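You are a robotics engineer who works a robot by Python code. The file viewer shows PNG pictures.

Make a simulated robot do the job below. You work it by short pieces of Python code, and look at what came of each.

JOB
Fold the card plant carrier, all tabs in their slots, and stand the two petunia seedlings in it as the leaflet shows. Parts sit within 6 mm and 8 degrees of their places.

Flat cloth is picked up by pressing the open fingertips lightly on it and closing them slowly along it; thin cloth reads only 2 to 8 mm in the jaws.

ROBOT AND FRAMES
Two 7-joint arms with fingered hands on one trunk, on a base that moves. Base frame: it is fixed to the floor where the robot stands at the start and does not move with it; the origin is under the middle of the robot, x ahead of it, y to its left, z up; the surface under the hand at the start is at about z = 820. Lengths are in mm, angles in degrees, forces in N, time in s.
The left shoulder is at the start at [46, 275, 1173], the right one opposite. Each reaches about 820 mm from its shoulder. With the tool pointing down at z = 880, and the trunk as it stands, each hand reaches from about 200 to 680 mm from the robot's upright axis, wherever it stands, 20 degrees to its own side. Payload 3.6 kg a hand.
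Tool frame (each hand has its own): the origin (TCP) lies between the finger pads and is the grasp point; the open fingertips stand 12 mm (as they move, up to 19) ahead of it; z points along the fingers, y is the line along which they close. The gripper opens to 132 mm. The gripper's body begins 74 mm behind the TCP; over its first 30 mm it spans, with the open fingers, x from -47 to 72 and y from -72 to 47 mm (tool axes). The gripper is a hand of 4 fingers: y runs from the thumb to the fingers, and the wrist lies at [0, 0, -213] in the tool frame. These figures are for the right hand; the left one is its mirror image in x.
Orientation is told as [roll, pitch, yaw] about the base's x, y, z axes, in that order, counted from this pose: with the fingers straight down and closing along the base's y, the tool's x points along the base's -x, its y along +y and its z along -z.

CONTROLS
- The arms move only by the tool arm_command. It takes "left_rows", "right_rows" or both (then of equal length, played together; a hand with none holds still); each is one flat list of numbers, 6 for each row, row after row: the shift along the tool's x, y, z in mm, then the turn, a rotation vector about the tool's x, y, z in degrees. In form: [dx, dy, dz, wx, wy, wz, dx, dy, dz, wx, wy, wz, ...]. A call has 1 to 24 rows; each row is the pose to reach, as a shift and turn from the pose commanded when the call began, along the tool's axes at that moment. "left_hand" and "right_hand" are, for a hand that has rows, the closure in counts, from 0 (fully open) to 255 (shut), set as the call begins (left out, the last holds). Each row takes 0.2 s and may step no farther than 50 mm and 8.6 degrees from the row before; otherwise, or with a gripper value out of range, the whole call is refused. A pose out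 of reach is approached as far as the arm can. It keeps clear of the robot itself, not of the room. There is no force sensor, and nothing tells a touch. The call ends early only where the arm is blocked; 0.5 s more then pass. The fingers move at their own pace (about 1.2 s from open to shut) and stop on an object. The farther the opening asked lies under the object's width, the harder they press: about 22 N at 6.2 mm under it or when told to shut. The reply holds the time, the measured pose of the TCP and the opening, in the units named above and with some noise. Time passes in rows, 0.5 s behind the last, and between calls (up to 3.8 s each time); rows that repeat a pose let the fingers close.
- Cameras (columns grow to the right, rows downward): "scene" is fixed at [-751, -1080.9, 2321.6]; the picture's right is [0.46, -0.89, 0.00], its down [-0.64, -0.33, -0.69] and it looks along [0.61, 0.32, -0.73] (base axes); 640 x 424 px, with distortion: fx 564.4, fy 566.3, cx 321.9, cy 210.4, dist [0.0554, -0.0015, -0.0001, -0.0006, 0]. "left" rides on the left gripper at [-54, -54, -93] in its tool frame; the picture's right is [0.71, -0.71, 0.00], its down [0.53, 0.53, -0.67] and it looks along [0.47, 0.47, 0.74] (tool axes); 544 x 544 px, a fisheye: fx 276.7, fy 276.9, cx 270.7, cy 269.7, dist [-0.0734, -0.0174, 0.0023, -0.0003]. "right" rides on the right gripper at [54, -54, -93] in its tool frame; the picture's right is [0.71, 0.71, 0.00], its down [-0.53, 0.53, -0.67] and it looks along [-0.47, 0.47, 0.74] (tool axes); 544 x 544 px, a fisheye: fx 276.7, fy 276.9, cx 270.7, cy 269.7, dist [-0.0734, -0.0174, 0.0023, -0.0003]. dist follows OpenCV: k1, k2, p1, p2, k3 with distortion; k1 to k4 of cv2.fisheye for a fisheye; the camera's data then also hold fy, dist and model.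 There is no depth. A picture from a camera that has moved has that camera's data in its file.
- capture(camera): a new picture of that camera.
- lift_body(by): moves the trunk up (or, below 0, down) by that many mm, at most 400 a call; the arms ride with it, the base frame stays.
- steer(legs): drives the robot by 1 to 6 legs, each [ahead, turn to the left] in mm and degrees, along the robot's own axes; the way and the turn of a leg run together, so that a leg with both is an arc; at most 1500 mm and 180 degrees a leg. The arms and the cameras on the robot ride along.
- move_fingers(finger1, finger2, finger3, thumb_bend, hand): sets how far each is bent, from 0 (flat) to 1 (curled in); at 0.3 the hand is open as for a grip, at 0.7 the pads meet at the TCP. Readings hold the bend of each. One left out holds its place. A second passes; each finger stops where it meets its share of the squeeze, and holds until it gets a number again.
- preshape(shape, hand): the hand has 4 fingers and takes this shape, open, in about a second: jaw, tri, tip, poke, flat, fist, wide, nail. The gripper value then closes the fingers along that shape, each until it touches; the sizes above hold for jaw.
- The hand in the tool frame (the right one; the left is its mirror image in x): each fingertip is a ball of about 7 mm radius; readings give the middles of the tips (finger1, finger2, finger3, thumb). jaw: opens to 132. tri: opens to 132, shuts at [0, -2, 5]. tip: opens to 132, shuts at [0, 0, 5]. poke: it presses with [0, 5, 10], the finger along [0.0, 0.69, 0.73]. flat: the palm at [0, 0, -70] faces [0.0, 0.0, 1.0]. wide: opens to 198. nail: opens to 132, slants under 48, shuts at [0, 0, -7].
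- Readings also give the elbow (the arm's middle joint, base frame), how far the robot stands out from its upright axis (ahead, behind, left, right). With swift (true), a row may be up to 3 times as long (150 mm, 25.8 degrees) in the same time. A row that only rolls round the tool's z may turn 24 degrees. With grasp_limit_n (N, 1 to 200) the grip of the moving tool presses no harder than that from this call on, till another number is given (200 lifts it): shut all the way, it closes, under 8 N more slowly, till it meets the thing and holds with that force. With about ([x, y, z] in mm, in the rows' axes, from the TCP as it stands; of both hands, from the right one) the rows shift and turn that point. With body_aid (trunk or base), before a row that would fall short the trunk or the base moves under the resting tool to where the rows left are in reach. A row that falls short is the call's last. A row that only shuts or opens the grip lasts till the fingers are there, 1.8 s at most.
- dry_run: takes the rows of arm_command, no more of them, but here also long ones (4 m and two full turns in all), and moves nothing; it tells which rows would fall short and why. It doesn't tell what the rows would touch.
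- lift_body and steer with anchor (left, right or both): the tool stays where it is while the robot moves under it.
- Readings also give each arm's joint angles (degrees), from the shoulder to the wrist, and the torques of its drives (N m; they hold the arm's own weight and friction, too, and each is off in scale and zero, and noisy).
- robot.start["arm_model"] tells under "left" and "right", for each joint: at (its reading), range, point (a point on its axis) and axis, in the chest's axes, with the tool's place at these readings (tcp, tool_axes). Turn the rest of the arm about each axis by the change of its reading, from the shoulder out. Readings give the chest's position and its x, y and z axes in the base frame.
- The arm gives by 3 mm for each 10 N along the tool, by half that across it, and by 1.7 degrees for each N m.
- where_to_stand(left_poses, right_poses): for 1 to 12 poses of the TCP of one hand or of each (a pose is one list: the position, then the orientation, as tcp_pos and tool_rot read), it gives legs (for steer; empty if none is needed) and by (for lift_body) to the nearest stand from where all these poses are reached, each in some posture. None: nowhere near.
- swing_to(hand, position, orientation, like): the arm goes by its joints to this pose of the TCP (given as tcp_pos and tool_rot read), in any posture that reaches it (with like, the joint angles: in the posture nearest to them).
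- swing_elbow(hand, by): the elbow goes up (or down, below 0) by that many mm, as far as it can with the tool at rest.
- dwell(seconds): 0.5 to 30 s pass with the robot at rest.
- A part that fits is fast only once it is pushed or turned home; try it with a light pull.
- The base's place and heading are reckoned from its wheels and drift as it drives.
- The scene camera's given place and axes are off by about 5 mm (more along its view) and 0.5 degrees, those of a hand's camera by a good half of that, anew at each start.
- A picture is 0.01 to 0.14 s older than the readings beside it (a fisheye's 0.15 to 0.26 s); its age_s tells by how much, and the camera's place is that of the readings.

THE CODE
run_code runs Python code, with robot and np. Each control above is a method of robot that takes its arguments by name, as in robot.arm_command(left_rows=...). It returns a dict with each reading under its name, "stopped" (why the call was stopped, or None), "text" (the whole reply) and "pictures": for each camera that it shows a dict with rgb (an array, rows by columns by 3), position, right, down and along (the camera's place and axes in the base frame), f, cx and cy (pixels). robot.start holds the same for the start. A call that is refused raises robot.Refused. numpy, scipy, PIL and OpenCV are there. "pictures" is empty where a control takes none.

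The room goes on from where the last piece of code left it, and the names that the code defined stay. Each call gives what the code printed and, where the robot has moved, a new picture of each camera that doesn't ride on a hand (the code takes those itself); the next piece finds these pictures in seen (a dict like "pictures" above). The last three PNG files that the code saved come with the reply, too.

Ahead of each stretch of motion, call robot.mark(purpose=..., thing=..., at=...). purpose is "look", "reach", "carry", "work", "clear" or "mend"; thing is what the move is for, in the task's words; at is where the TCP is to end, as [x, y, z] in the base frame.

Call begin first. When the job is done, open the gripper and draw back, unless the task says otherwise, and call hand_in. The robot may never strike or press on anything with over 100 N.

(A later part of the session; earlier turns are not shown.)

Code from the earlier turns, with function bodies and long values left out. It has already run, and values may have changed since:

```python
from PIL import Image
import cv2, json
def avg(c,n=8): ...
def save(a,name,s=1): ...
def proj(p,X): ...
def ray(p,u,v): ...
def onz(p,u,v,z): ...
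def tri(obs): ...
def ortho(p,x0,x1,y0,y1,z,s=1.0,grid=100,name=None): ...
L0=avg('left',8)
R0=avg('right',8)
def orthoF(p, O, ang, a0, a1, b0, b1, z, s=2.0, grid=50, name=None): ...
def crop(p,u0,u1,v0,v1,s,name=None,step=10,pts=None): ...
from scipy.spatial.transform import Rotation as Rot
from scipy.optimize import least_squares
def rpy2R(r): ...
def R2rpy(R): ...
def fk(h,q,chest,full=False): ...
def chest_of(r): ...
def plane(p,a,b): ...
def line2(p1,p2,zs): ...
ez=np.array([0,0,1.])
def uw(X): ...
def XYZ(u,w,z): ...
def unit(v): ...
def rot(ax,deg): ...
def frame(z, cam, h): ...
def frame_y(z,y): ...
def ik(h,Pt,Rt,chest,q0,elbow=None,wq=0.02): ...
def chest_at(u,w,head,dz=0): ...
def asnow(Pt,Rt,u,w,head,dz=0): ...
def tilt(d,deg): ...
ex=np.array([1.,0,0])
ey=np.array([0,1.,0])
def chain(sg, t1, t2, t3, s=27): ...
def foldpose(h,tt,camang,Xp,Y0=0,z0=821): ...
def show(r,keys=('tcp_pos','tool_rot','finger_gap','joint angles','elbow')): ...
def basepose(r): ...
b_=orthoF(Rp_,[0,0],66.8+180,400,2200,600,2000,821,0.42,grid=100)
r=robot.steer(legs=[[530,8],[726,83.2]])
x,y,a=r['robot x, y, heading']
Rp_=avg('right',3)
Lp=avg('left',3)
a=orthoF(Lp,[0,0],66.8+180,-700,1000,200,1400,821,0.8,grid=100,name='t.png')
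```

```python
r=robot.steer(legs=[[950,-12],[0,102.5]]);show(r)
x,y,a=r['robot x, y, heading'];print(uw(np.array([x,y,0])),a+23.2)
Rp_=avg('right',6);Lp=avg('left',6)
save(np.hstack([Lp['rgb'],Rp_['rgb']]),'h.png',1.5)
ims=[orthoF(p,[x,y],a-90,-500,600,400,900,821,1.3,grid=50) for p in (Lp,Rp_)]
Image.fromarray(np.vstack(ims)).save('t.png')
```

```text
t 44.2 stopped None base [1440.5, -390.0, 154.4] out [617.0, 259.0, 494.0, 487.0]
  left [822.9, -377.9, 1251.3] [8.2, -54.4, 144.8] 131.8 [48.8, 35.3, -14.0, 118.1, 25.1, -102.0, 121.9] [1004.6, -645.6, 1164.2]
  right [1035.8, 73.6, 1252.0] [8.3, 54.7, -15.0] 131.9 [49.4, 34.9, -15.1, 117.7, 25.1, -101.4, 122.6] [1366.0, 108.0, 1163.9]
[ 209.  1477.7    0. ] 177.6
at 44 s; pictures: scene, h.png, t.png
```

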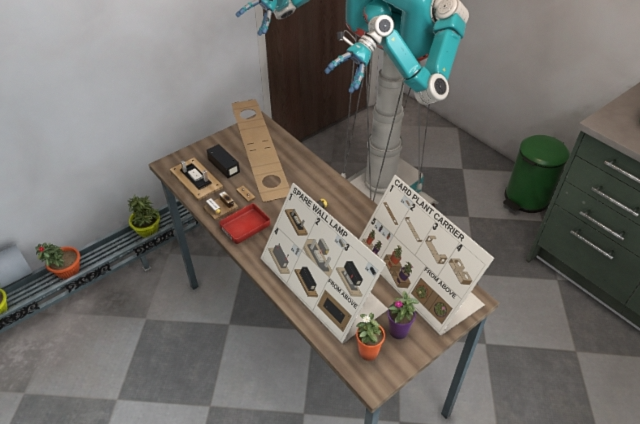

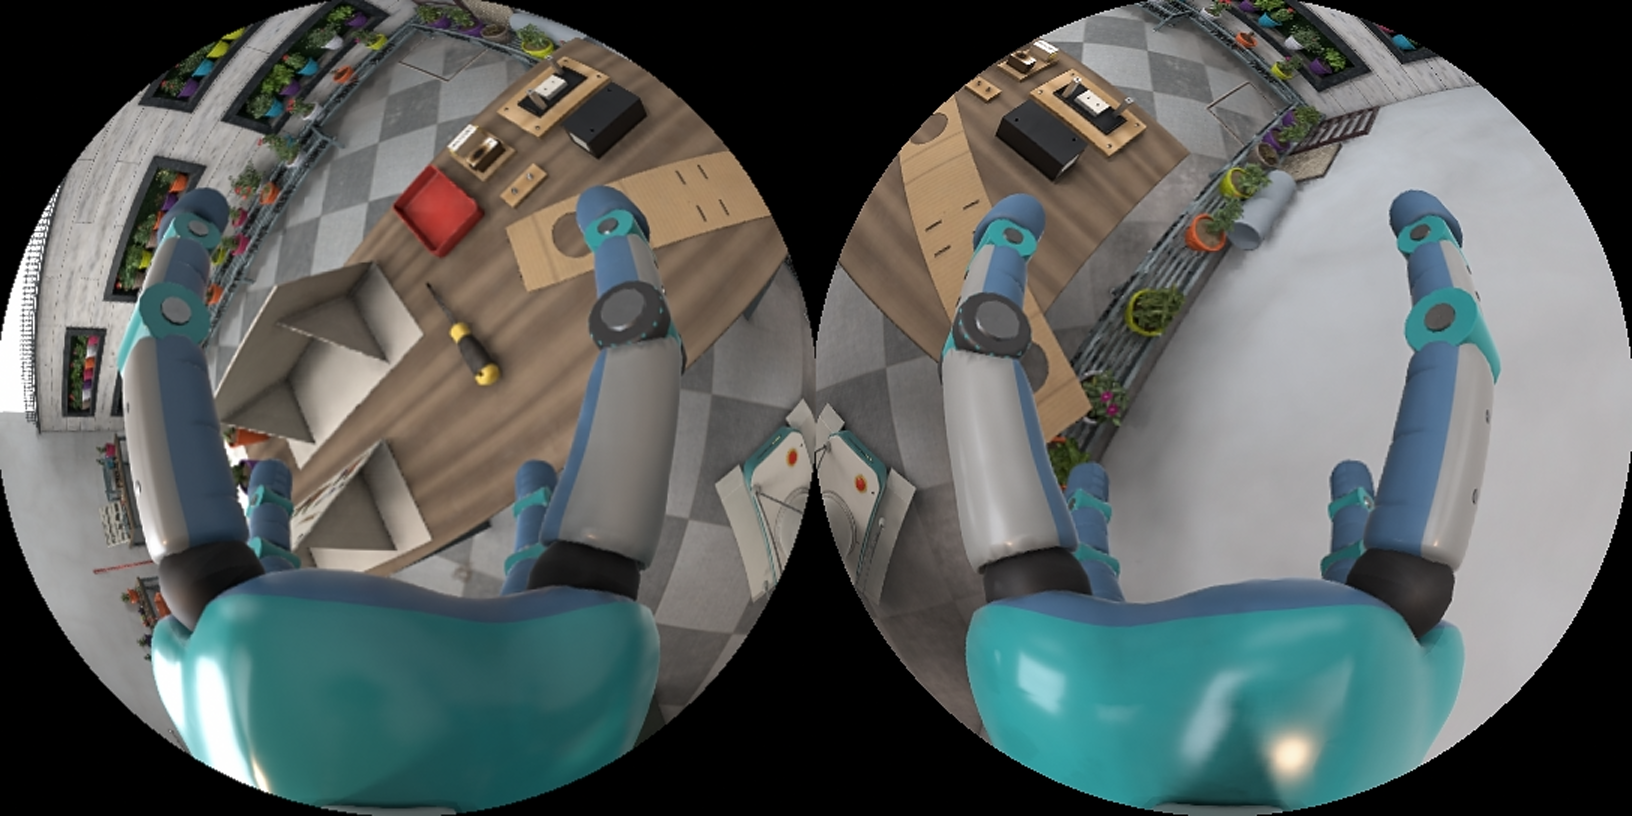

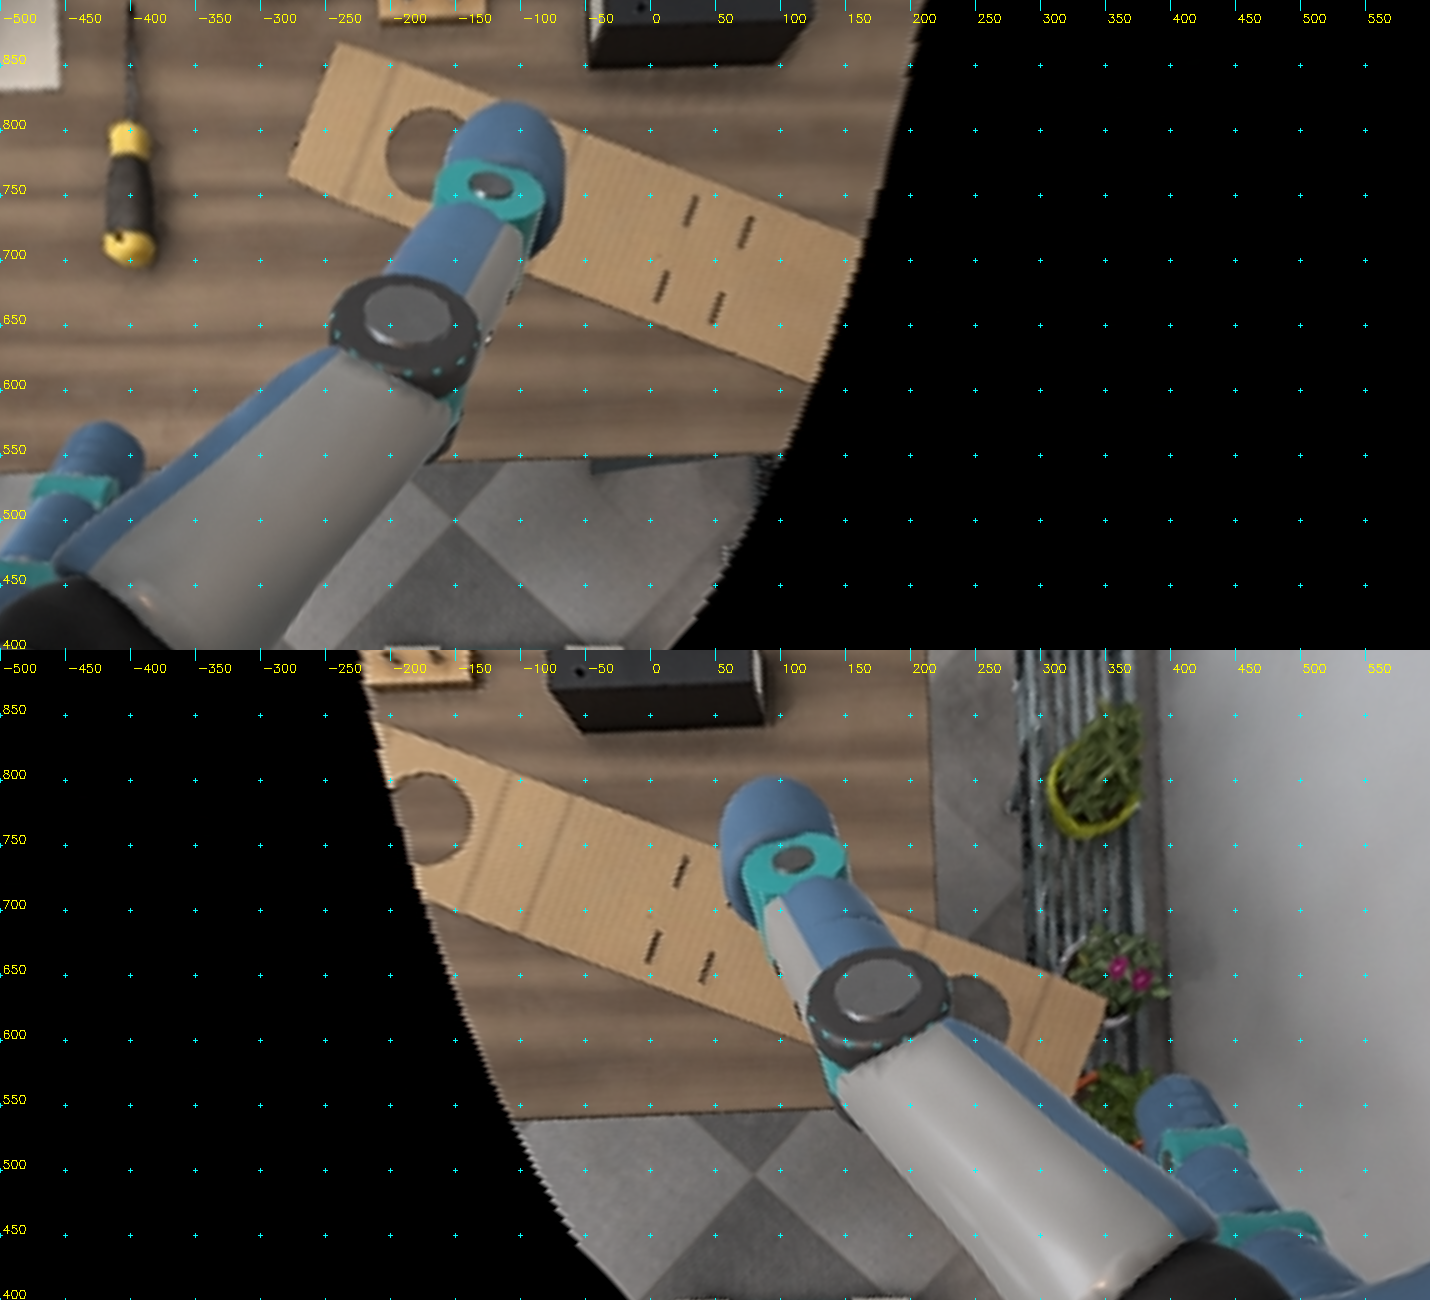

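```python
WO=np.array([1440.5,-390.,0]);WR=rot(ez,154.4+1.2)
def loc(X): return WR.T@(np.asarray(X,float)-WO)
def glob(X): return WO+WR@np.asarray(X,float)
def locpic(p):
    q=dict(p);q['position']=loc(p['position'])
    for k in ('right','down','along'): q[k]=WR.T@unit(p[k])
    return q
def shot(h,n=6): return locpic(avg(h,n))
def pose(r,h): return loc(r[h+'_tcp_pos']),WR.T@rpy2R(r[h+'_tool_rot'])
def mark(purpose,thing,at): robot.mark(purpose=purpose,thing=thing,at=[round(float(v),1) for v in glob(at)])
PIC={'L1':locpic(Lp),'R1':locpic(Rp_)}
mark('reach','card plant carrier, end flap',[525,-290,821])
r=robot.lift_body(by=-150);show(r)
PIC['L2']=shot('left',10);PIC['R2']=shot('right',10)
print(robot.capture(camera='left')['taken'])
for h in ('left','right'): print(pose(r,h)[0],r[h+'_fingertips'])
ims=[orthoF(PIC[k],[0,0],-90,-450,450,450,900,821,1.6,grid=50) for k in ('L2','R2')]
Image.fromarray(np.vstack(ims)).save('t.png')
save(np.hstack([PIC['L2']['rgb'],PIC['R2']['rgb']]),'h.png',1.5)
```

```text
t 46.6 stopped None base [1440.4, -387.2, 154.5] out [619.0, 260.0, 373.0, 367.0]
  left [822.3, -376.7, 1100.7] [8.1, -54.4, 144.9] 131.8 [47.6, 13.3, 2.4, 119.5, 6.0, -109.7, 97.9] [1045.2, -548.0, 962.4]
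  right [1035.1, 76.5, 1101.7] [8.0, 54.4, -15.3] 131.9 [48.1, 12.4, 1.3, 118.7, 5.4, -109.1, 98.2] [1312.1, 19.4, 963.9]

[ 568.5  243.3 1100.7] [[-72.8, 0.0, 5.1], [0.1, 72.8, 5.2], [72.5, 0.1, 5.3], [-0.5, -72.8, 4.0]]
[ 561.9 -257.4 1101.7] [[72.0, -0.4, 5.2], [-0.1, 73.5, 5.1], [-73.5, -0.3, 4.0], [0.5, -72.6, 4.5]]
at 47 s; pictures: scene, t.png, h.png
```

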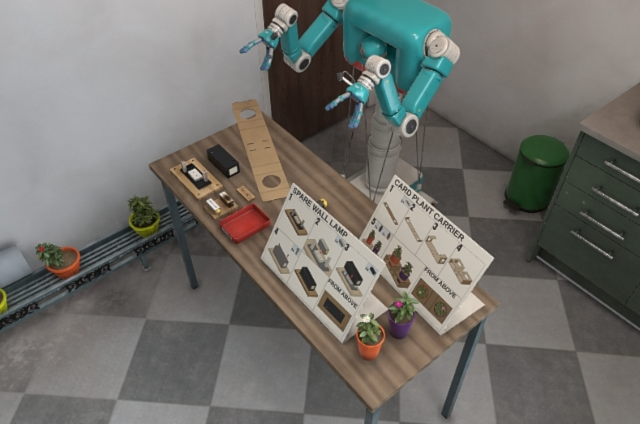

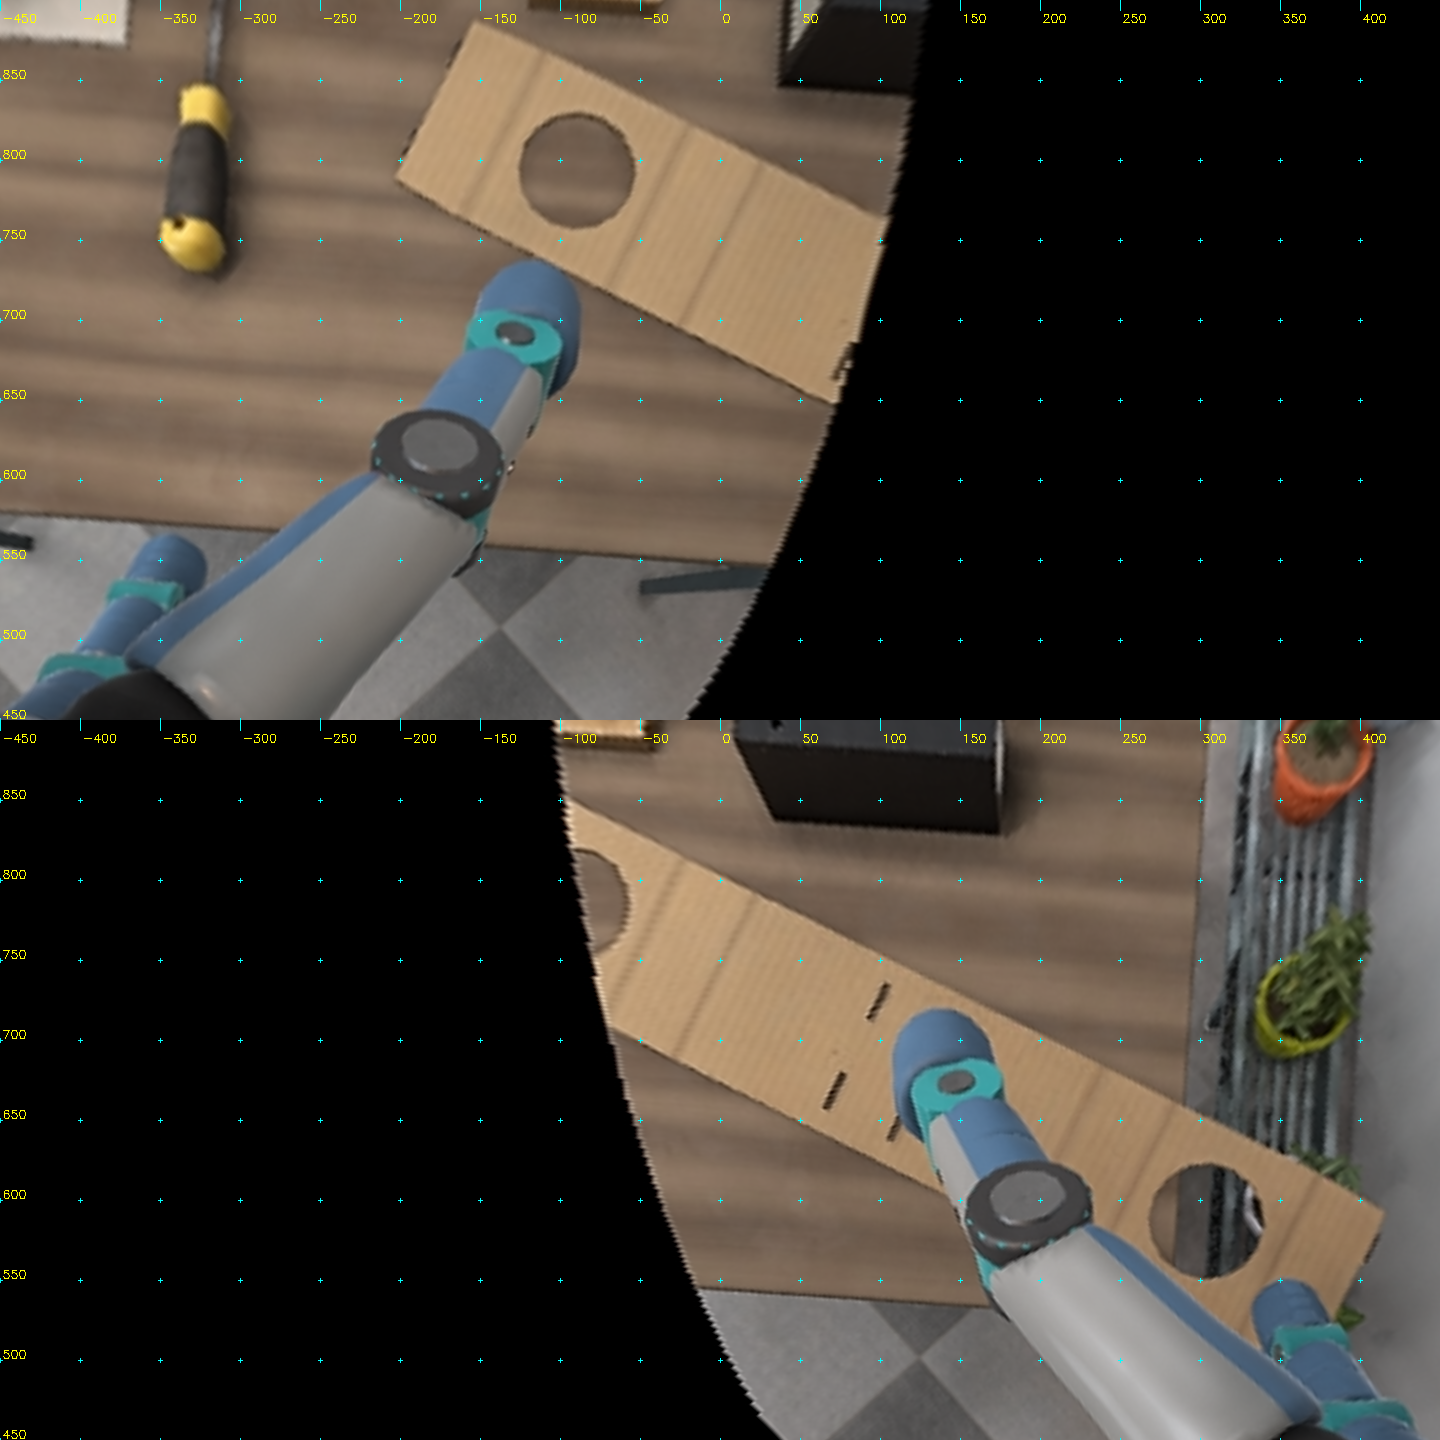

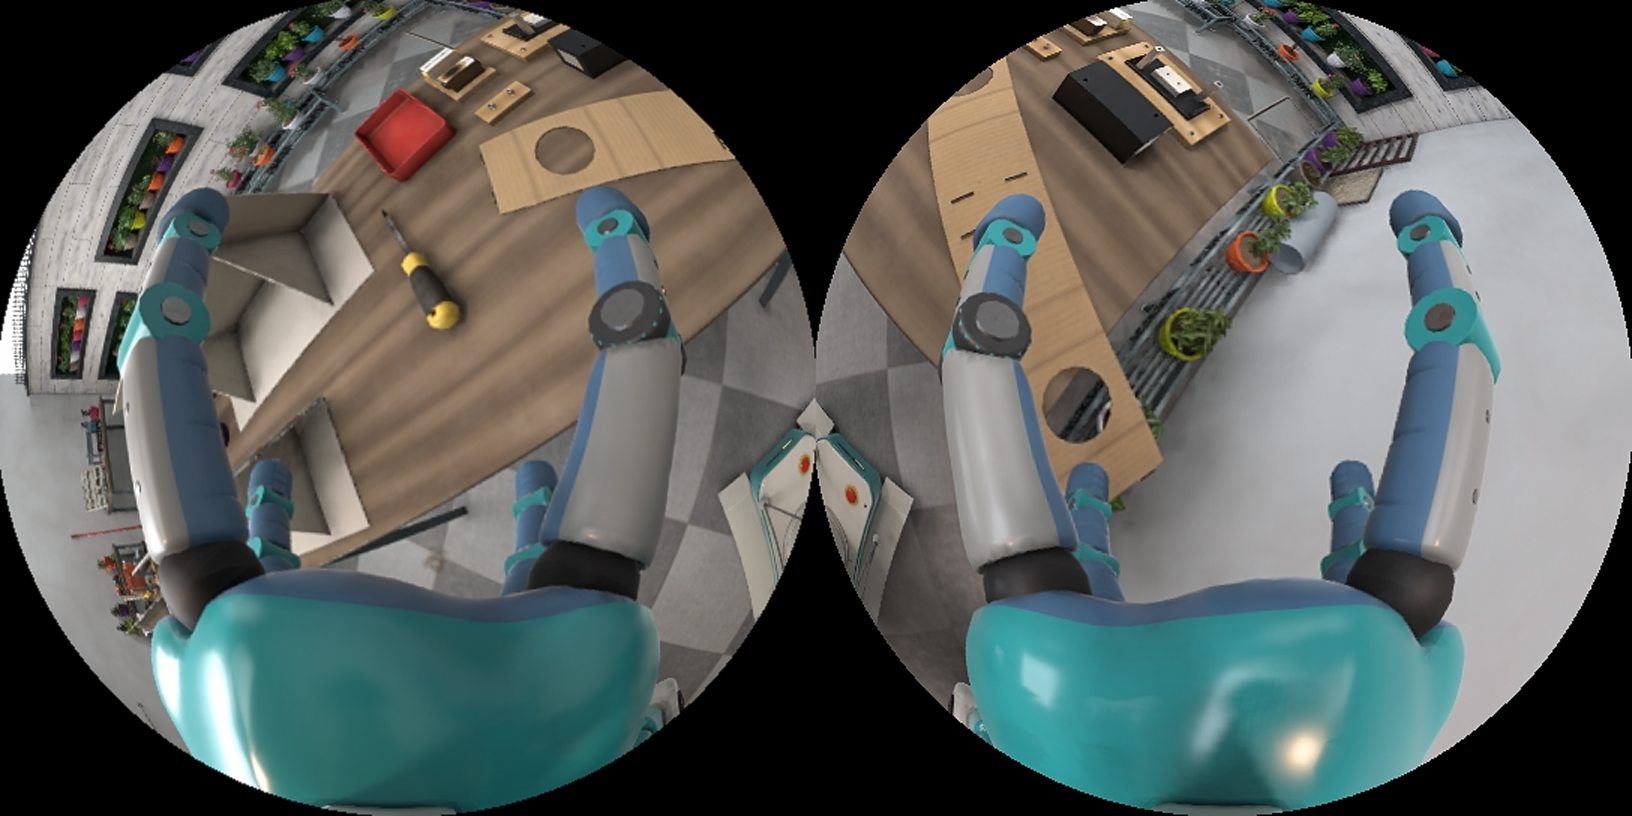

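```python
PIC['L3']=shot('left',10);PIC['R3']=shot('right',10)
for k in 'LR':
    print(k,np.abs(PIC[k+'3']['rgb']-PIC[k+'2']['rgb']).mean(),PIC[k+'2']['position'],PIC[k+'3']['position'],PIC[k+'3']['age_s'])
ims=[orthoF(PIC[k],[0,0],-90,-450,450,450,900,821,1.6,grid=50) for k in ('L3','R3')]
Image.fromarray(np.vstack(ims)).save('t.png')
c=robot.capture(camera='left');print(c['text'],c['taken'])
```

```text
L 3.4957152897923875 [ 520.5  183.9 1194. ] [ 520.5  183.9 1194. ] 0.234
R 1.4906824448529412 [ 513.5 -197.5 1193. ] [ 513.5 -197.5 1193. ] 0.215
taken
at 47 s; pictures: t.png
```

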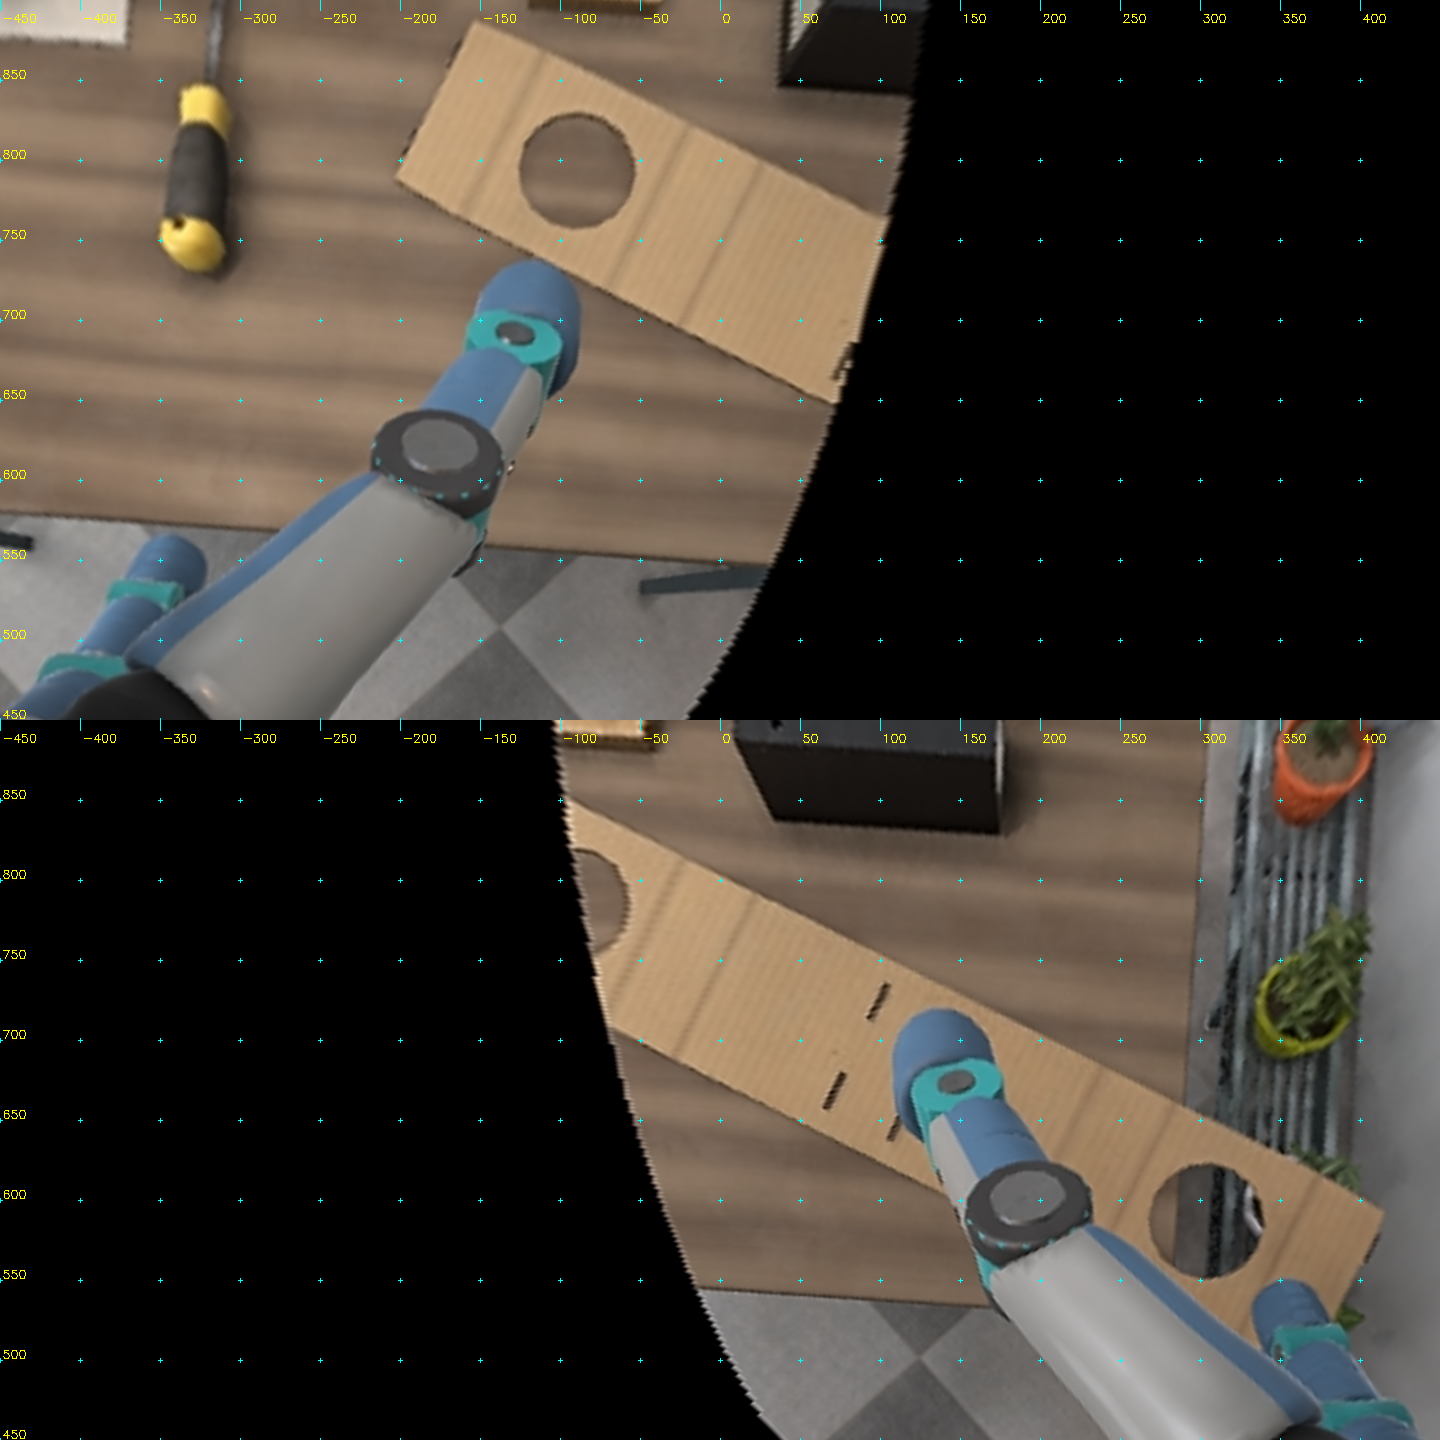

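```python
WR=rot(ez,152.1)
RD=r
def camtool(p,r,h):
    P_,R_=pose(r,h);return R_.T@(p['position']-P_),R_.T@np.stack([p['right'],p['down'],p['along']],1)
PIC={'L3':shot('left',10),'R3':shot('right',10)}
CT={}
for h,k in (('left','L3'),('right','R3')):
    CT[h]=camtool(PIC[k],RD,h);print(h,CT[h][0],CT[h][1].round(4).tolist())
st=robot.start
for h,p in (('left',L0),('right',R0)):
    R_=rpy2R(st[h+'_tool_rot']);print(R_.T@(p['position']-st[h+'_tcp_pos']),(R_.T@np.stack([p['right'],p['down'],p['along']],1)).round(4).tolist())
def toolpic(p,t,Rc):
    q=dict(p);q['position']=t;q['right'],q['down'],q['along']=Rc.T;return q
def ball(q,c,rad,n=60):
    d=c-q['position'];L=np.linalg.norm(d);d/=L;a=unit(np.cross(d,[0,0,1]));b=np.cross(d,a);s=rad/L
    th=np.linspace(0,2*np.pi,n,endpoint=False)
    return proj(q,q['position']+np.sqrt(1-s*s)*d+s*(np.cos(th)[:,None]*a+np.sin(th)[:,None]*b))
rows=[]
for h,k in (('left','L3'),('right','R3')):
    q=toolpic(PIC[k],*CT[h]);ims=[]
    for c in [(73,0,5),(0,73,5),(-73,0,5),(0,-73,5)]:
        c=np.array(c,float);u,v=proj(q,c).astype(int)
        ims.append(crop(q,u-35,u+35,v-35,v+35,5,pts=ball(q,c,7)))
    rows.append(np.hstack(ims))
Image.fromarray(np.vstack(rows)).save('t.png')
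```

```text
left [-54.8 -54.7 -92.3] [[0.7072, 0.5253, 0.473], [-0.707, 0.5263, 0.4725], [-0.0008, -0.6686, 0.7436]]
right [ 51.9 -54.4 -92.8] [[0.7071, -0.5278, -0.4706], [0.7071, 0.5243, 0.4745], [-0.0037, -0.6682, 0.7439]]
[-53.3 -54.5 -92.7] [[0.7063, 0.5274, 0.4724], [-0.7079, 0.5258, 0.4716], [0.0003, -0.6674, 0.7447]]
[ 52.7 -53.5 -92.9] [[0.7074, -0.5273, -0.4708], [0.7068, 0.5264, 0.4725], [-0.0013, -0.6669, 0.7451]]
at 47 s; pictures: t.png
```

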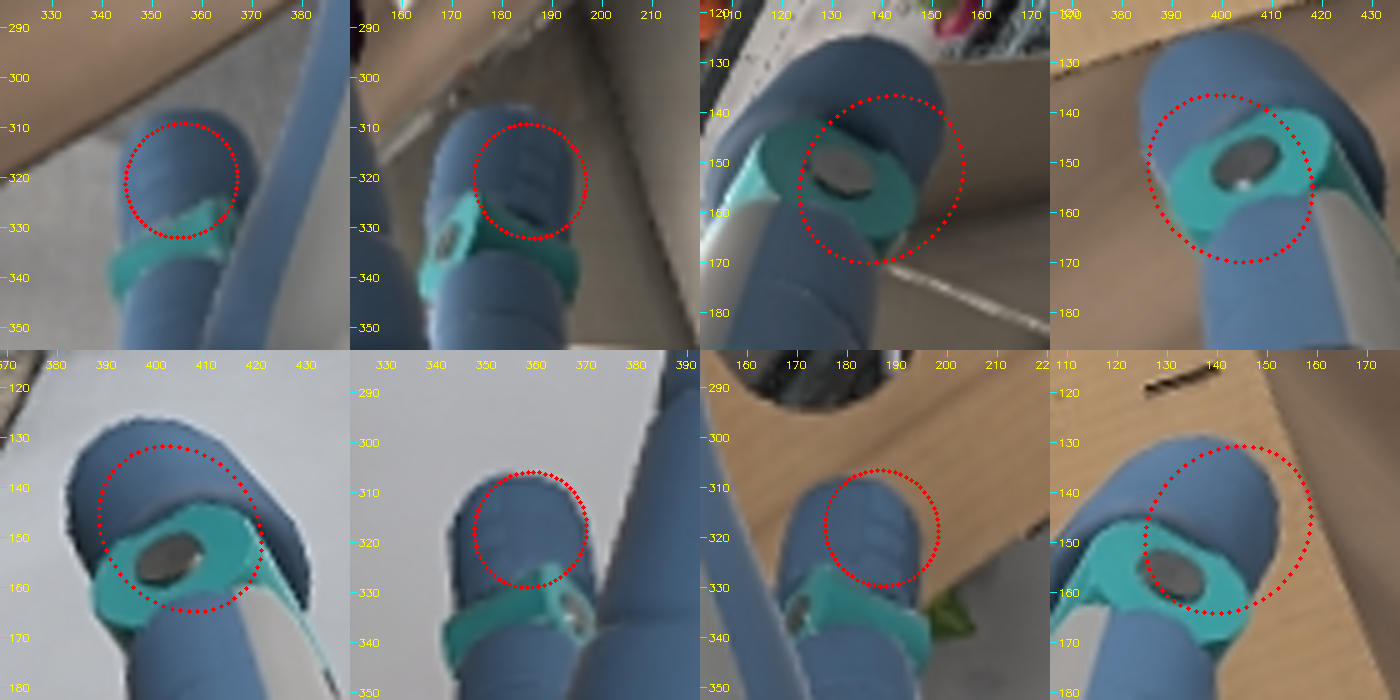

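```python
from scipy.ndimage import map_coordinates, gaussian_filter
# card frame: a along the length (+ = robot's left), b across (+ = away from the robot)
CD=dict(F=123.,W=50.,T=100.,E=48.,B=56.,Rh=36.,S=22.5,b0=18.5,b1=43.5,Be=54.)
def cardR(yaw): return rot(ez,yaw)
def cpt(C,a,b,z=0): # C=(X,Y,Z,yaw)
    a,b,z=np.broadcast_arrays(np.asarray(a,float),b,z)
    return np.stack([b,a,z],-1)@cardR(C[3]).T+np.array(C[:3])
def card_curves(D):
    out=[];t=np.linspace(0.06,0.94,12)
    c1=D['F'];c2=c1+D['W'];c3=c2+D['T'];e=c3+D['E']
    for sb in (1,-1):
        a=np.linspace(-c3,c3,90);out.append(('edge',a,np.full_like(a,sb*D['B']),np.tile([0,sb],(90,1))))
    for sa in (1,-1):
        for c in (c1,c2,c3): out.append(('line',np.full(12,sa*c),(2*t-1)*D['B'],np.tile([1,0],(12,1))))
        th=np.linspace(0,2*np.pi,30,endpoint=False)
        out.append(('edge',sa*(c2+D['T']/2)+D['Rh']*np.cos(th),D['Rh']*np.sin(th),-np.stack([np.cos(th),np.sin(th)],1)))
        bb=np.array([-50,-47,-12,-6,0,6,12,47,50.]);out.append(('edge',np.full(9,sa*e),bb,np.tile([sa,0],(9,1))))
        for sb in (1,-1):
            out.append(('line',np.full(5,sa*D['S']),sb*np.linspace(D['b0']+3,D['b1']-3,5),np.tile([1,0],(5,1))))
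    return out
def handmask(p):
    im=p['rgb'];m=(im[...,2]>im[...,0]+12)|(im.sum(-1)<25)
    return cv2.dilate(m.astype(np.uint8),np.ones((7,7),np.uint8))>0
def cardness(im): return gaussian_filter(im[...,0]*1.0+im[...,1]*0.3-im[...,2]*0.9,0.6)
def measure(p,C,D,rng=4.0):
    g=cardness(p['rgb']);hm=handmask(p);obs=[];s=np.linspace(-rng,rng,41)
    rb=p['rgb'][...,0]/(p['rgb'][...,2]+1)
    for ci,(kind,a,b,n) in enumerate(card_curves(D)):
        for i in range(len(a)):
            uv=proj(p,cpt(C,a[i]+s*n[i,0],b[i]+s*n[i,1]))
            if uv.min()<2 or uv.max()>541 or hm[uv[:,1].astype(int),uv[:,0].astype(int)].any(): continue
            v=map_coordinates(g,[uv[:,1],uv[:,0]],order=3,prefilter=False)
            if map_coordinates(rb,[uv[:1,1],uv[:1,0]],order=1)[0]<1.4: continue
            if kind=='edge':
                d=-np.gradient(v);j=d.argmax()
                if v[:5].mean()-v[-5:].mean()<18 or j in (0,40): continue
                w=np.clip(d-0.5*d[j],0,None)
            else:
                d=np.linspace(v[0],v[-1],41)-v;j=d.argmax()
                if d[j]<3 or j in (0,40) or abs(v[0]-v[-1])>15: continue
                w=np.clip(d-0.5*d[j],0,None)
            s0=(w@s)/w.sum();q=proj(p,cpt(C,a[i]+np.array([s0,s0])*n[i,0]+np.array([0,-n[i,1]]),b[i]+np.array([s0,s0])*n[i,1]+np.array([0,n[i,0]])))
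            tg=unit(q[1]-q[0]);obs.append((ci,i,q[0],np.array([-tg[1],tg[0]])))
    return obs
def resid(p,C,D,obs):
    cv=card_curves(D)
    if not obs: return np.zeros(0)
    a=np.array([cv[o[0]][1][o[1]] for o in obs]);b=np.array([cv[o[0]][2][o[1]] for o in obs])
    return ((proj(p,cpt(C,a,b))-np.array([o[2] for o in obs]))*np.array([o[3] for o in obs])).sum(1)
def fitcard(p,C,D,free=(0,1,3),dims=(),rngs=(8,5,3.5)):
    C=np.array(C,float);D=dict(D)
    for rg in rngs:
        obs=measure(p,C,D,rg)
        def un(x):
            C2=C.copy();C2[list(free)]=x[:len(free)];D2=dict(D);D2.update(zip(dims,x[len(free):]));return C2,D2
        s=least_squares(lambda x:resid(p,*un(x),obs),np.r_[C[list(free)],[D[k] for k in dims]],loss='soft_l1',f_scale=0.3)
        C,D=un(s.x)
    return C,D,len(obs),np.median(np.abs(s.fun))
def overlay(p,C,D,name=None,s=2):
    pts=np.vstack([proj(p,cpt(C,a,b)) for k,a,b,n in card_curves(D)])
    return crop(p,0,544,0,544,s,name,step=50,pts=pts)
C0=np.array([690,-78,821.5,-18.0+0])
ims=[orthoF(PIC[k],[0,0],-90,-450,450,450,900,821,1.6,grid=50) for k in ('L3','R3')]
Image.fromarray(np.vstack(ims)).save('t.png')
```

```text
at 47 s; pictures: t.png
```

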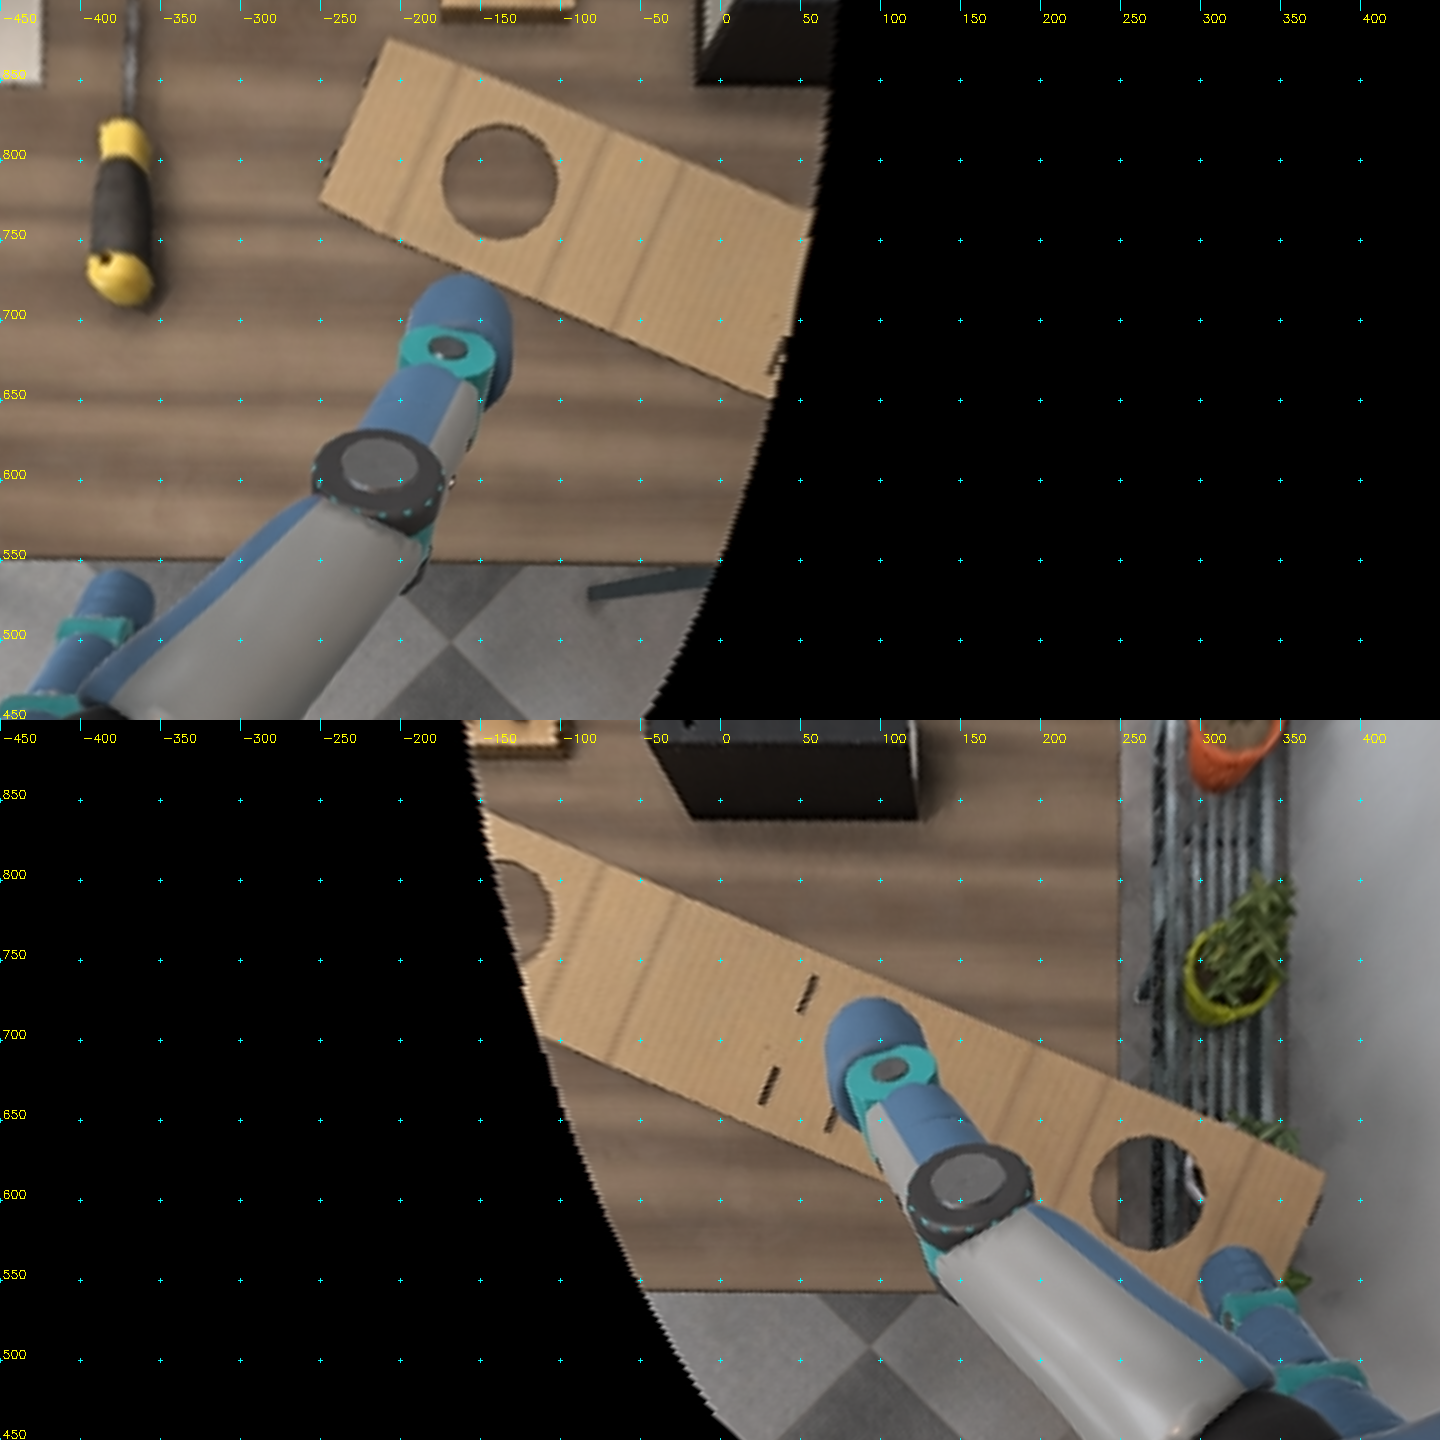

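```python
C0=np.array([691,-63,821.5,-22.5])
CR,DR,n,e=fitcard(PIC['R3'],C0,CD,dims=('F','W','T','E','B','Rh','S'));print(CR,DR,n,e)
CL,DL,n,e=fitcard(PIC['L3'],C0+[7,0,0,0],CD,dims=('W','T','E','B','Rh'));print(CL,DL,n,e)
overlay(PIC['R3'],CR,DR,'t.png')
CMD={h:pose(RD,h) for h in ('left','right')}
def rv(R): return np.degrees(Rot.from_matrix(R).as_rotvec())
def Rv(v): return Rot.from_rotvec(np.radians(v)).as_matrix()
def lerp(A,B,t): return A[0]+t*(B[0]-A[0]),Rv(t*rv(B[1]@A[1].T))@A[1]
def dense(keys,n=30):
    return [lerp(keys[i],keys[i+1],t) for i in range(len(keys)-1) for t in np.linspace(0,1,n,endpoint=False)]+[keys[-1]]
def timed(paths,mm=40,deg=7.5,ease=0.35):
    # paths: dict hand -> equally long dense lists of poses; resample to rows with eased ends
    N=len(next(iter(paths.values())));c=np.zeros(N-1)
    for P_ in paths.values():
        c=np.maximum(c,[max(np.linalg.norm(P_[i+1][0]-P_[i][0])/mm,np.linalg.norm(rv(P_[i+1][1]@P_[i][1].T))/deg) for i in range(N-1)])
    s=np.r_[0,np.cumsum(c+1e-9)];n=1
    while True:
        w=np.minimum(1,np.minimum(ease+0.4*np.arange(n),ease+0.4*np.arange(n)[::-1]))
        if w.sum()>=s[-1]: break
        n+=1
    idx=np.interp(np.cumsum(w)/w.sum()*s[-1],s,np.arange(N))
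    return {h:[lerp(P_[min(int(i),N-2)],P_[min(int(i),N-2)+1],i-min(int(i),N-2)) for i in idx] for h,P_ in paths.items()}
def torows(h,ps):
    P0,R0_=CMD[h];return [round(float(v),3) for P_,R_ in ps for v in np.r_[R0_.T@(P_-P0),rv(R0_.T@R_)]]
def rep(r,hs=('left','right')):
    print('t',r['clock'],'stopped:',r['stopped'])
    for h in hs:
        P_,R_=pose(r,h)
        print(' ',h,P_,'err',P_-CMD[h][0],rv(R_@CMD[h][1].T),'gap',r[h+'_finger_gap'],'q',np.round(r[h+'_joint angles']),'elb',loc(r[h+'_elbow']).round(0))
        print('      tips',r[h+'_fingertips'],'tq',r[h+'_joint torques'])
def play(rows,grip=None,**kw):
    global RD
    n=len(next(iter(rows.values())));k=int(np.ceil(n/23));i0=0
    for j in range(k):
        i1=int(round(n*(j+1)/k));args={h+'_rows':torows(h,ps[i0:i1]) for h,ps in rows.items()}
        if grip and j==0: args.update({h+'_hand':int(g) for h,g in grip.items()})
        RD=robot.arm_command(**args,**kw)
        if RD['stopped']:
            print('STOPPED',RD['text'])
            for h in rows: CMD[h]=pose(RD,h)
            return RD
        for h in rows: CMD[h]=rows[h][i1-1]
        i0=i1
    rep(RD,rows.keys());return RD
def plan(keys,**kw): return timed({h:dense([CMD[h]]+list(k)) for h,k in keys.items()},**kw)
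def dry(rows):
    print(robot.dry_run(**{h+'_rows':torows(h,ps) for h,ps in rows.items()})['text'])
def flappose(h,C,tt=(0,0,0),s=27,depth=11,dz=0,D=CD):
    sg=1 if h=='left' else -1
    a=np.radians(np.cumsum(tt));L=np.array([D['W'],D['T'],s])
    P_=cpt(C,sg*(D['F']+L@np.cos(a)),-D['B']+depth-5,L@np.sin(a)+dz)
    Rc=cardR(C[3]);return P_,frame(Rc@ex,-Rc@np.array([0,sg*np.cos(a[2]),np.sin(a[2])]),h)
G=flappose('right',CR);print(G[0])
zc=cardR(CR[3])@ex;ac=cardR(CR[3])@ey
V1=(G[0]-50*zc+20*ac+100*ez,frame(zc*np.cos(.4)-ez*np.sin(.4),ac+0.5*ez,'right'))
V2=(G[0]-35*zc,G[1])
dry({'right':[V1,V2,G]})
```

```text
[691.1 -63.3 821.5 -23. ] {'F': np.float64(121.30592530526846), 'W': np.float64(50.02689531475554), 'T': np.float64(100.0462823968547), 'E': np.float64(48.15311423746569), 'B': np.float64(57.72354449451055), 'Rh': np.float64(35.91690303266982), 'S': np.float64(22.36493186038672), 'b0': 18.5, 'b1': 43.5, 'Be': 54.0} 196 0.08941428500271828
[697.7 -67.7 821.5 -23.3] {'F': 123.0, 'W': np.float64(50.65591995616319), 'T': np.float64(101.4629155829462), 'E': np.float64(48.26481699260903), 'B': np.float64(58.3314357785526), 'Rh': np.float64(36.46959784813398), 'S': 22.5, 'b0': 18.5, 'b1': 43.5, 'Be': 54.0} 144 0.08021054720678807
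[ 528.  -320.   821.5]
every row is in reach
right fingertips at the last pose, as now bent (base frame): [[1080.0, 111.0, 871.0], [1159.0, 176.0, 871.0], [1159.0, 176.0, 768.0], [1079.0, 111.0, 768.0]]
at 47 s; pictures: scene, t.png
```

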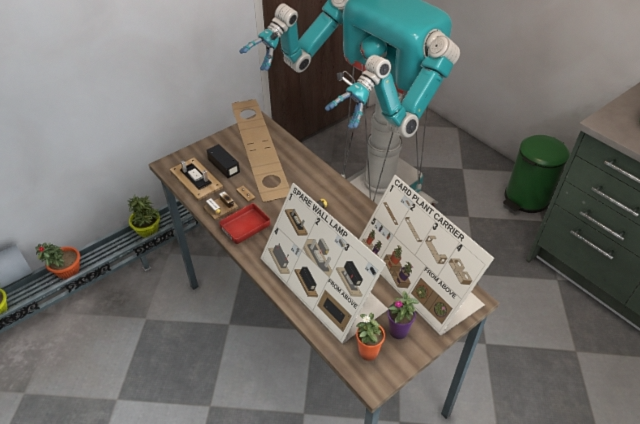

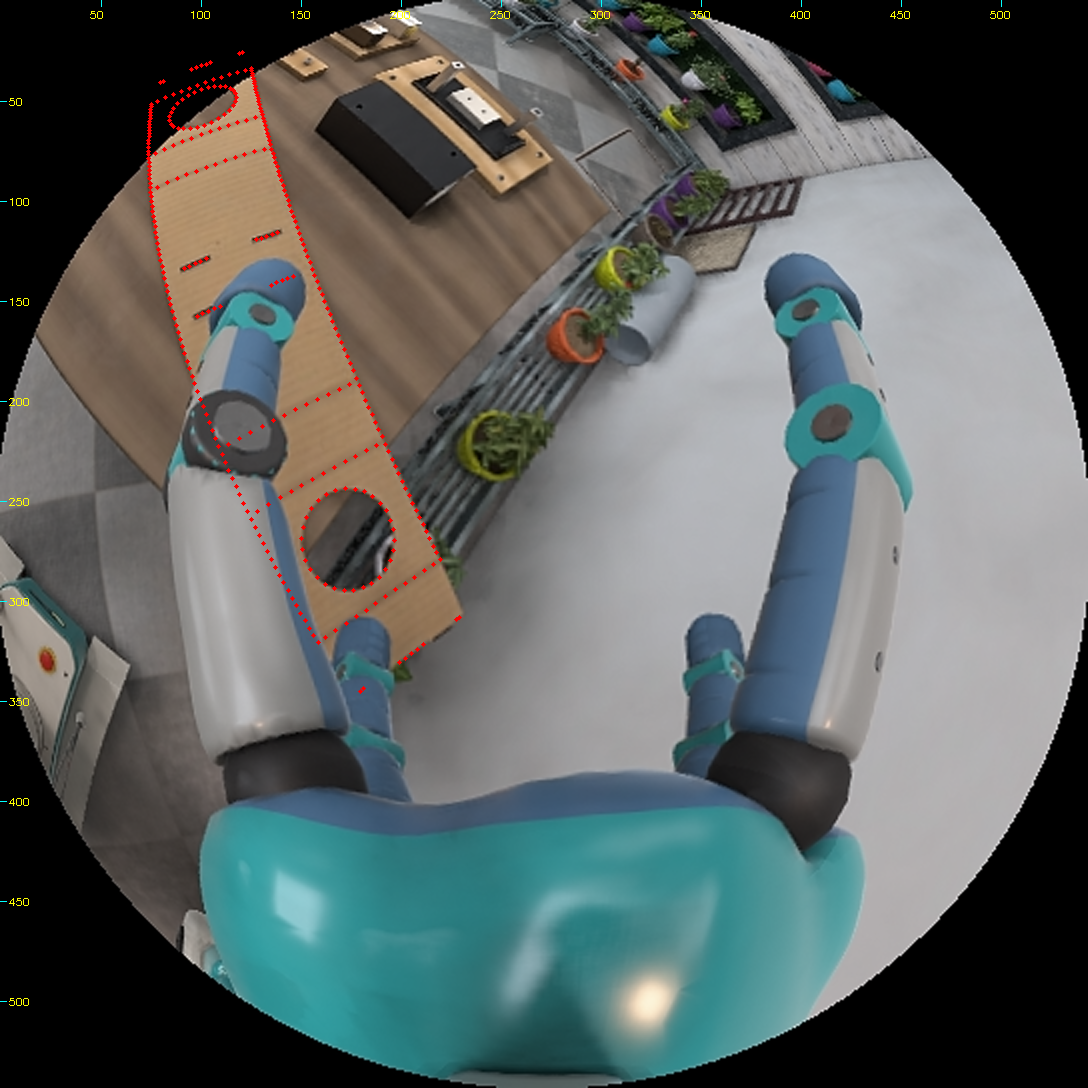

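```python
CD.update(F=121.3,W=50.,T=100.,E=48.1,B=57.7,Rh=36.,S=22.4)
CF=np.array([573,30,821.,0])
GL=flappose('left',CF)
V1L=(GL[0]+[-50,-20,110],frame(ex*np.cos(.4)-ez*np.sin(.4),-ey+0.5*ez,'left'))
rows=plan({'right':[V1],'left':[V1L]});dry(rows)
mark('reach','card plant carrier, end flaps',V1[0])
play(rows)
PIC['R4']=shot('right',10);PIC['L4']=shot('left',10)
C4,D4,n,e=fitcard(PIC['R4'],CR,CD,free=(0,1,2,3));print(C4,n,e)
C4L,D4,n,e=fitcard(PIC['L4'],CR+[5,-2,0,0],CD,free=(0,1,2,3));print(C4L,n,e)
overlay(PIC['R4'],C4,CD,'t.png');overlay(PIC['L4'],C4L,CD,'t2.png');
```

```text
every row is in reach
left fingertips at the last pose, as now bent (base frame): [[864.0, -404.0, 991.0], [834.0, -495.0, 952.0], [887.0, -474.0, 865.0], [916.0, -384.0, 905.0]]
right fingertips at the last pose, as now bent (base frame): [[1100.0, 96.0, 980.0], [1183.0, 142.0, 941.0], [1172.0, 87.0, 854.0], [1089.0, 41.0, 894.0]]
t 49.3 stopped: None
  right [ 489.9 -281.3  921. ] err [ 0.1  0.8 -0.5] [-0.1 -0.3  0.2] gap 131.9 q [  9.  16. -22. 129. -33. -84. 115.] elb [ 108. -354.  849.]
      tips [[72.0, -0.4, 5.2], [-0.1, 73.5, 5.1], [-73.5, -0.3, 4.0], [0.5, -72.6, 4.5]] tq [7.84, 0.01, 1.12, 5.12, -0.29, 0.45, -0.03]
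  left [471.9 307.4 931.8] err [ 0.6 -0.9  0.8] [ 0.  -0.  -0.2] gap 131.8 q [  2.  18.  -5. 134.   4. -65.  86.] elb [ 50. 373. 852.]
      tips [[-72.8, 0.0, 5.1], [0.1, 72.8, 5.2], [72.5, 0.1, 5.3], [-0.5, -72.8, 4.0]] tq [5.15, 3.24, 1.83, 4.96, -0.06, 0.46, -0.02]
[692.4 -63.5 819.7 -23. ] 115 0.11561120050879771
[696.3 -65.7 823.8 -23.3] 81 0.06427206132316358
at 49 s; pictures: scene, t.png, t2.png
```

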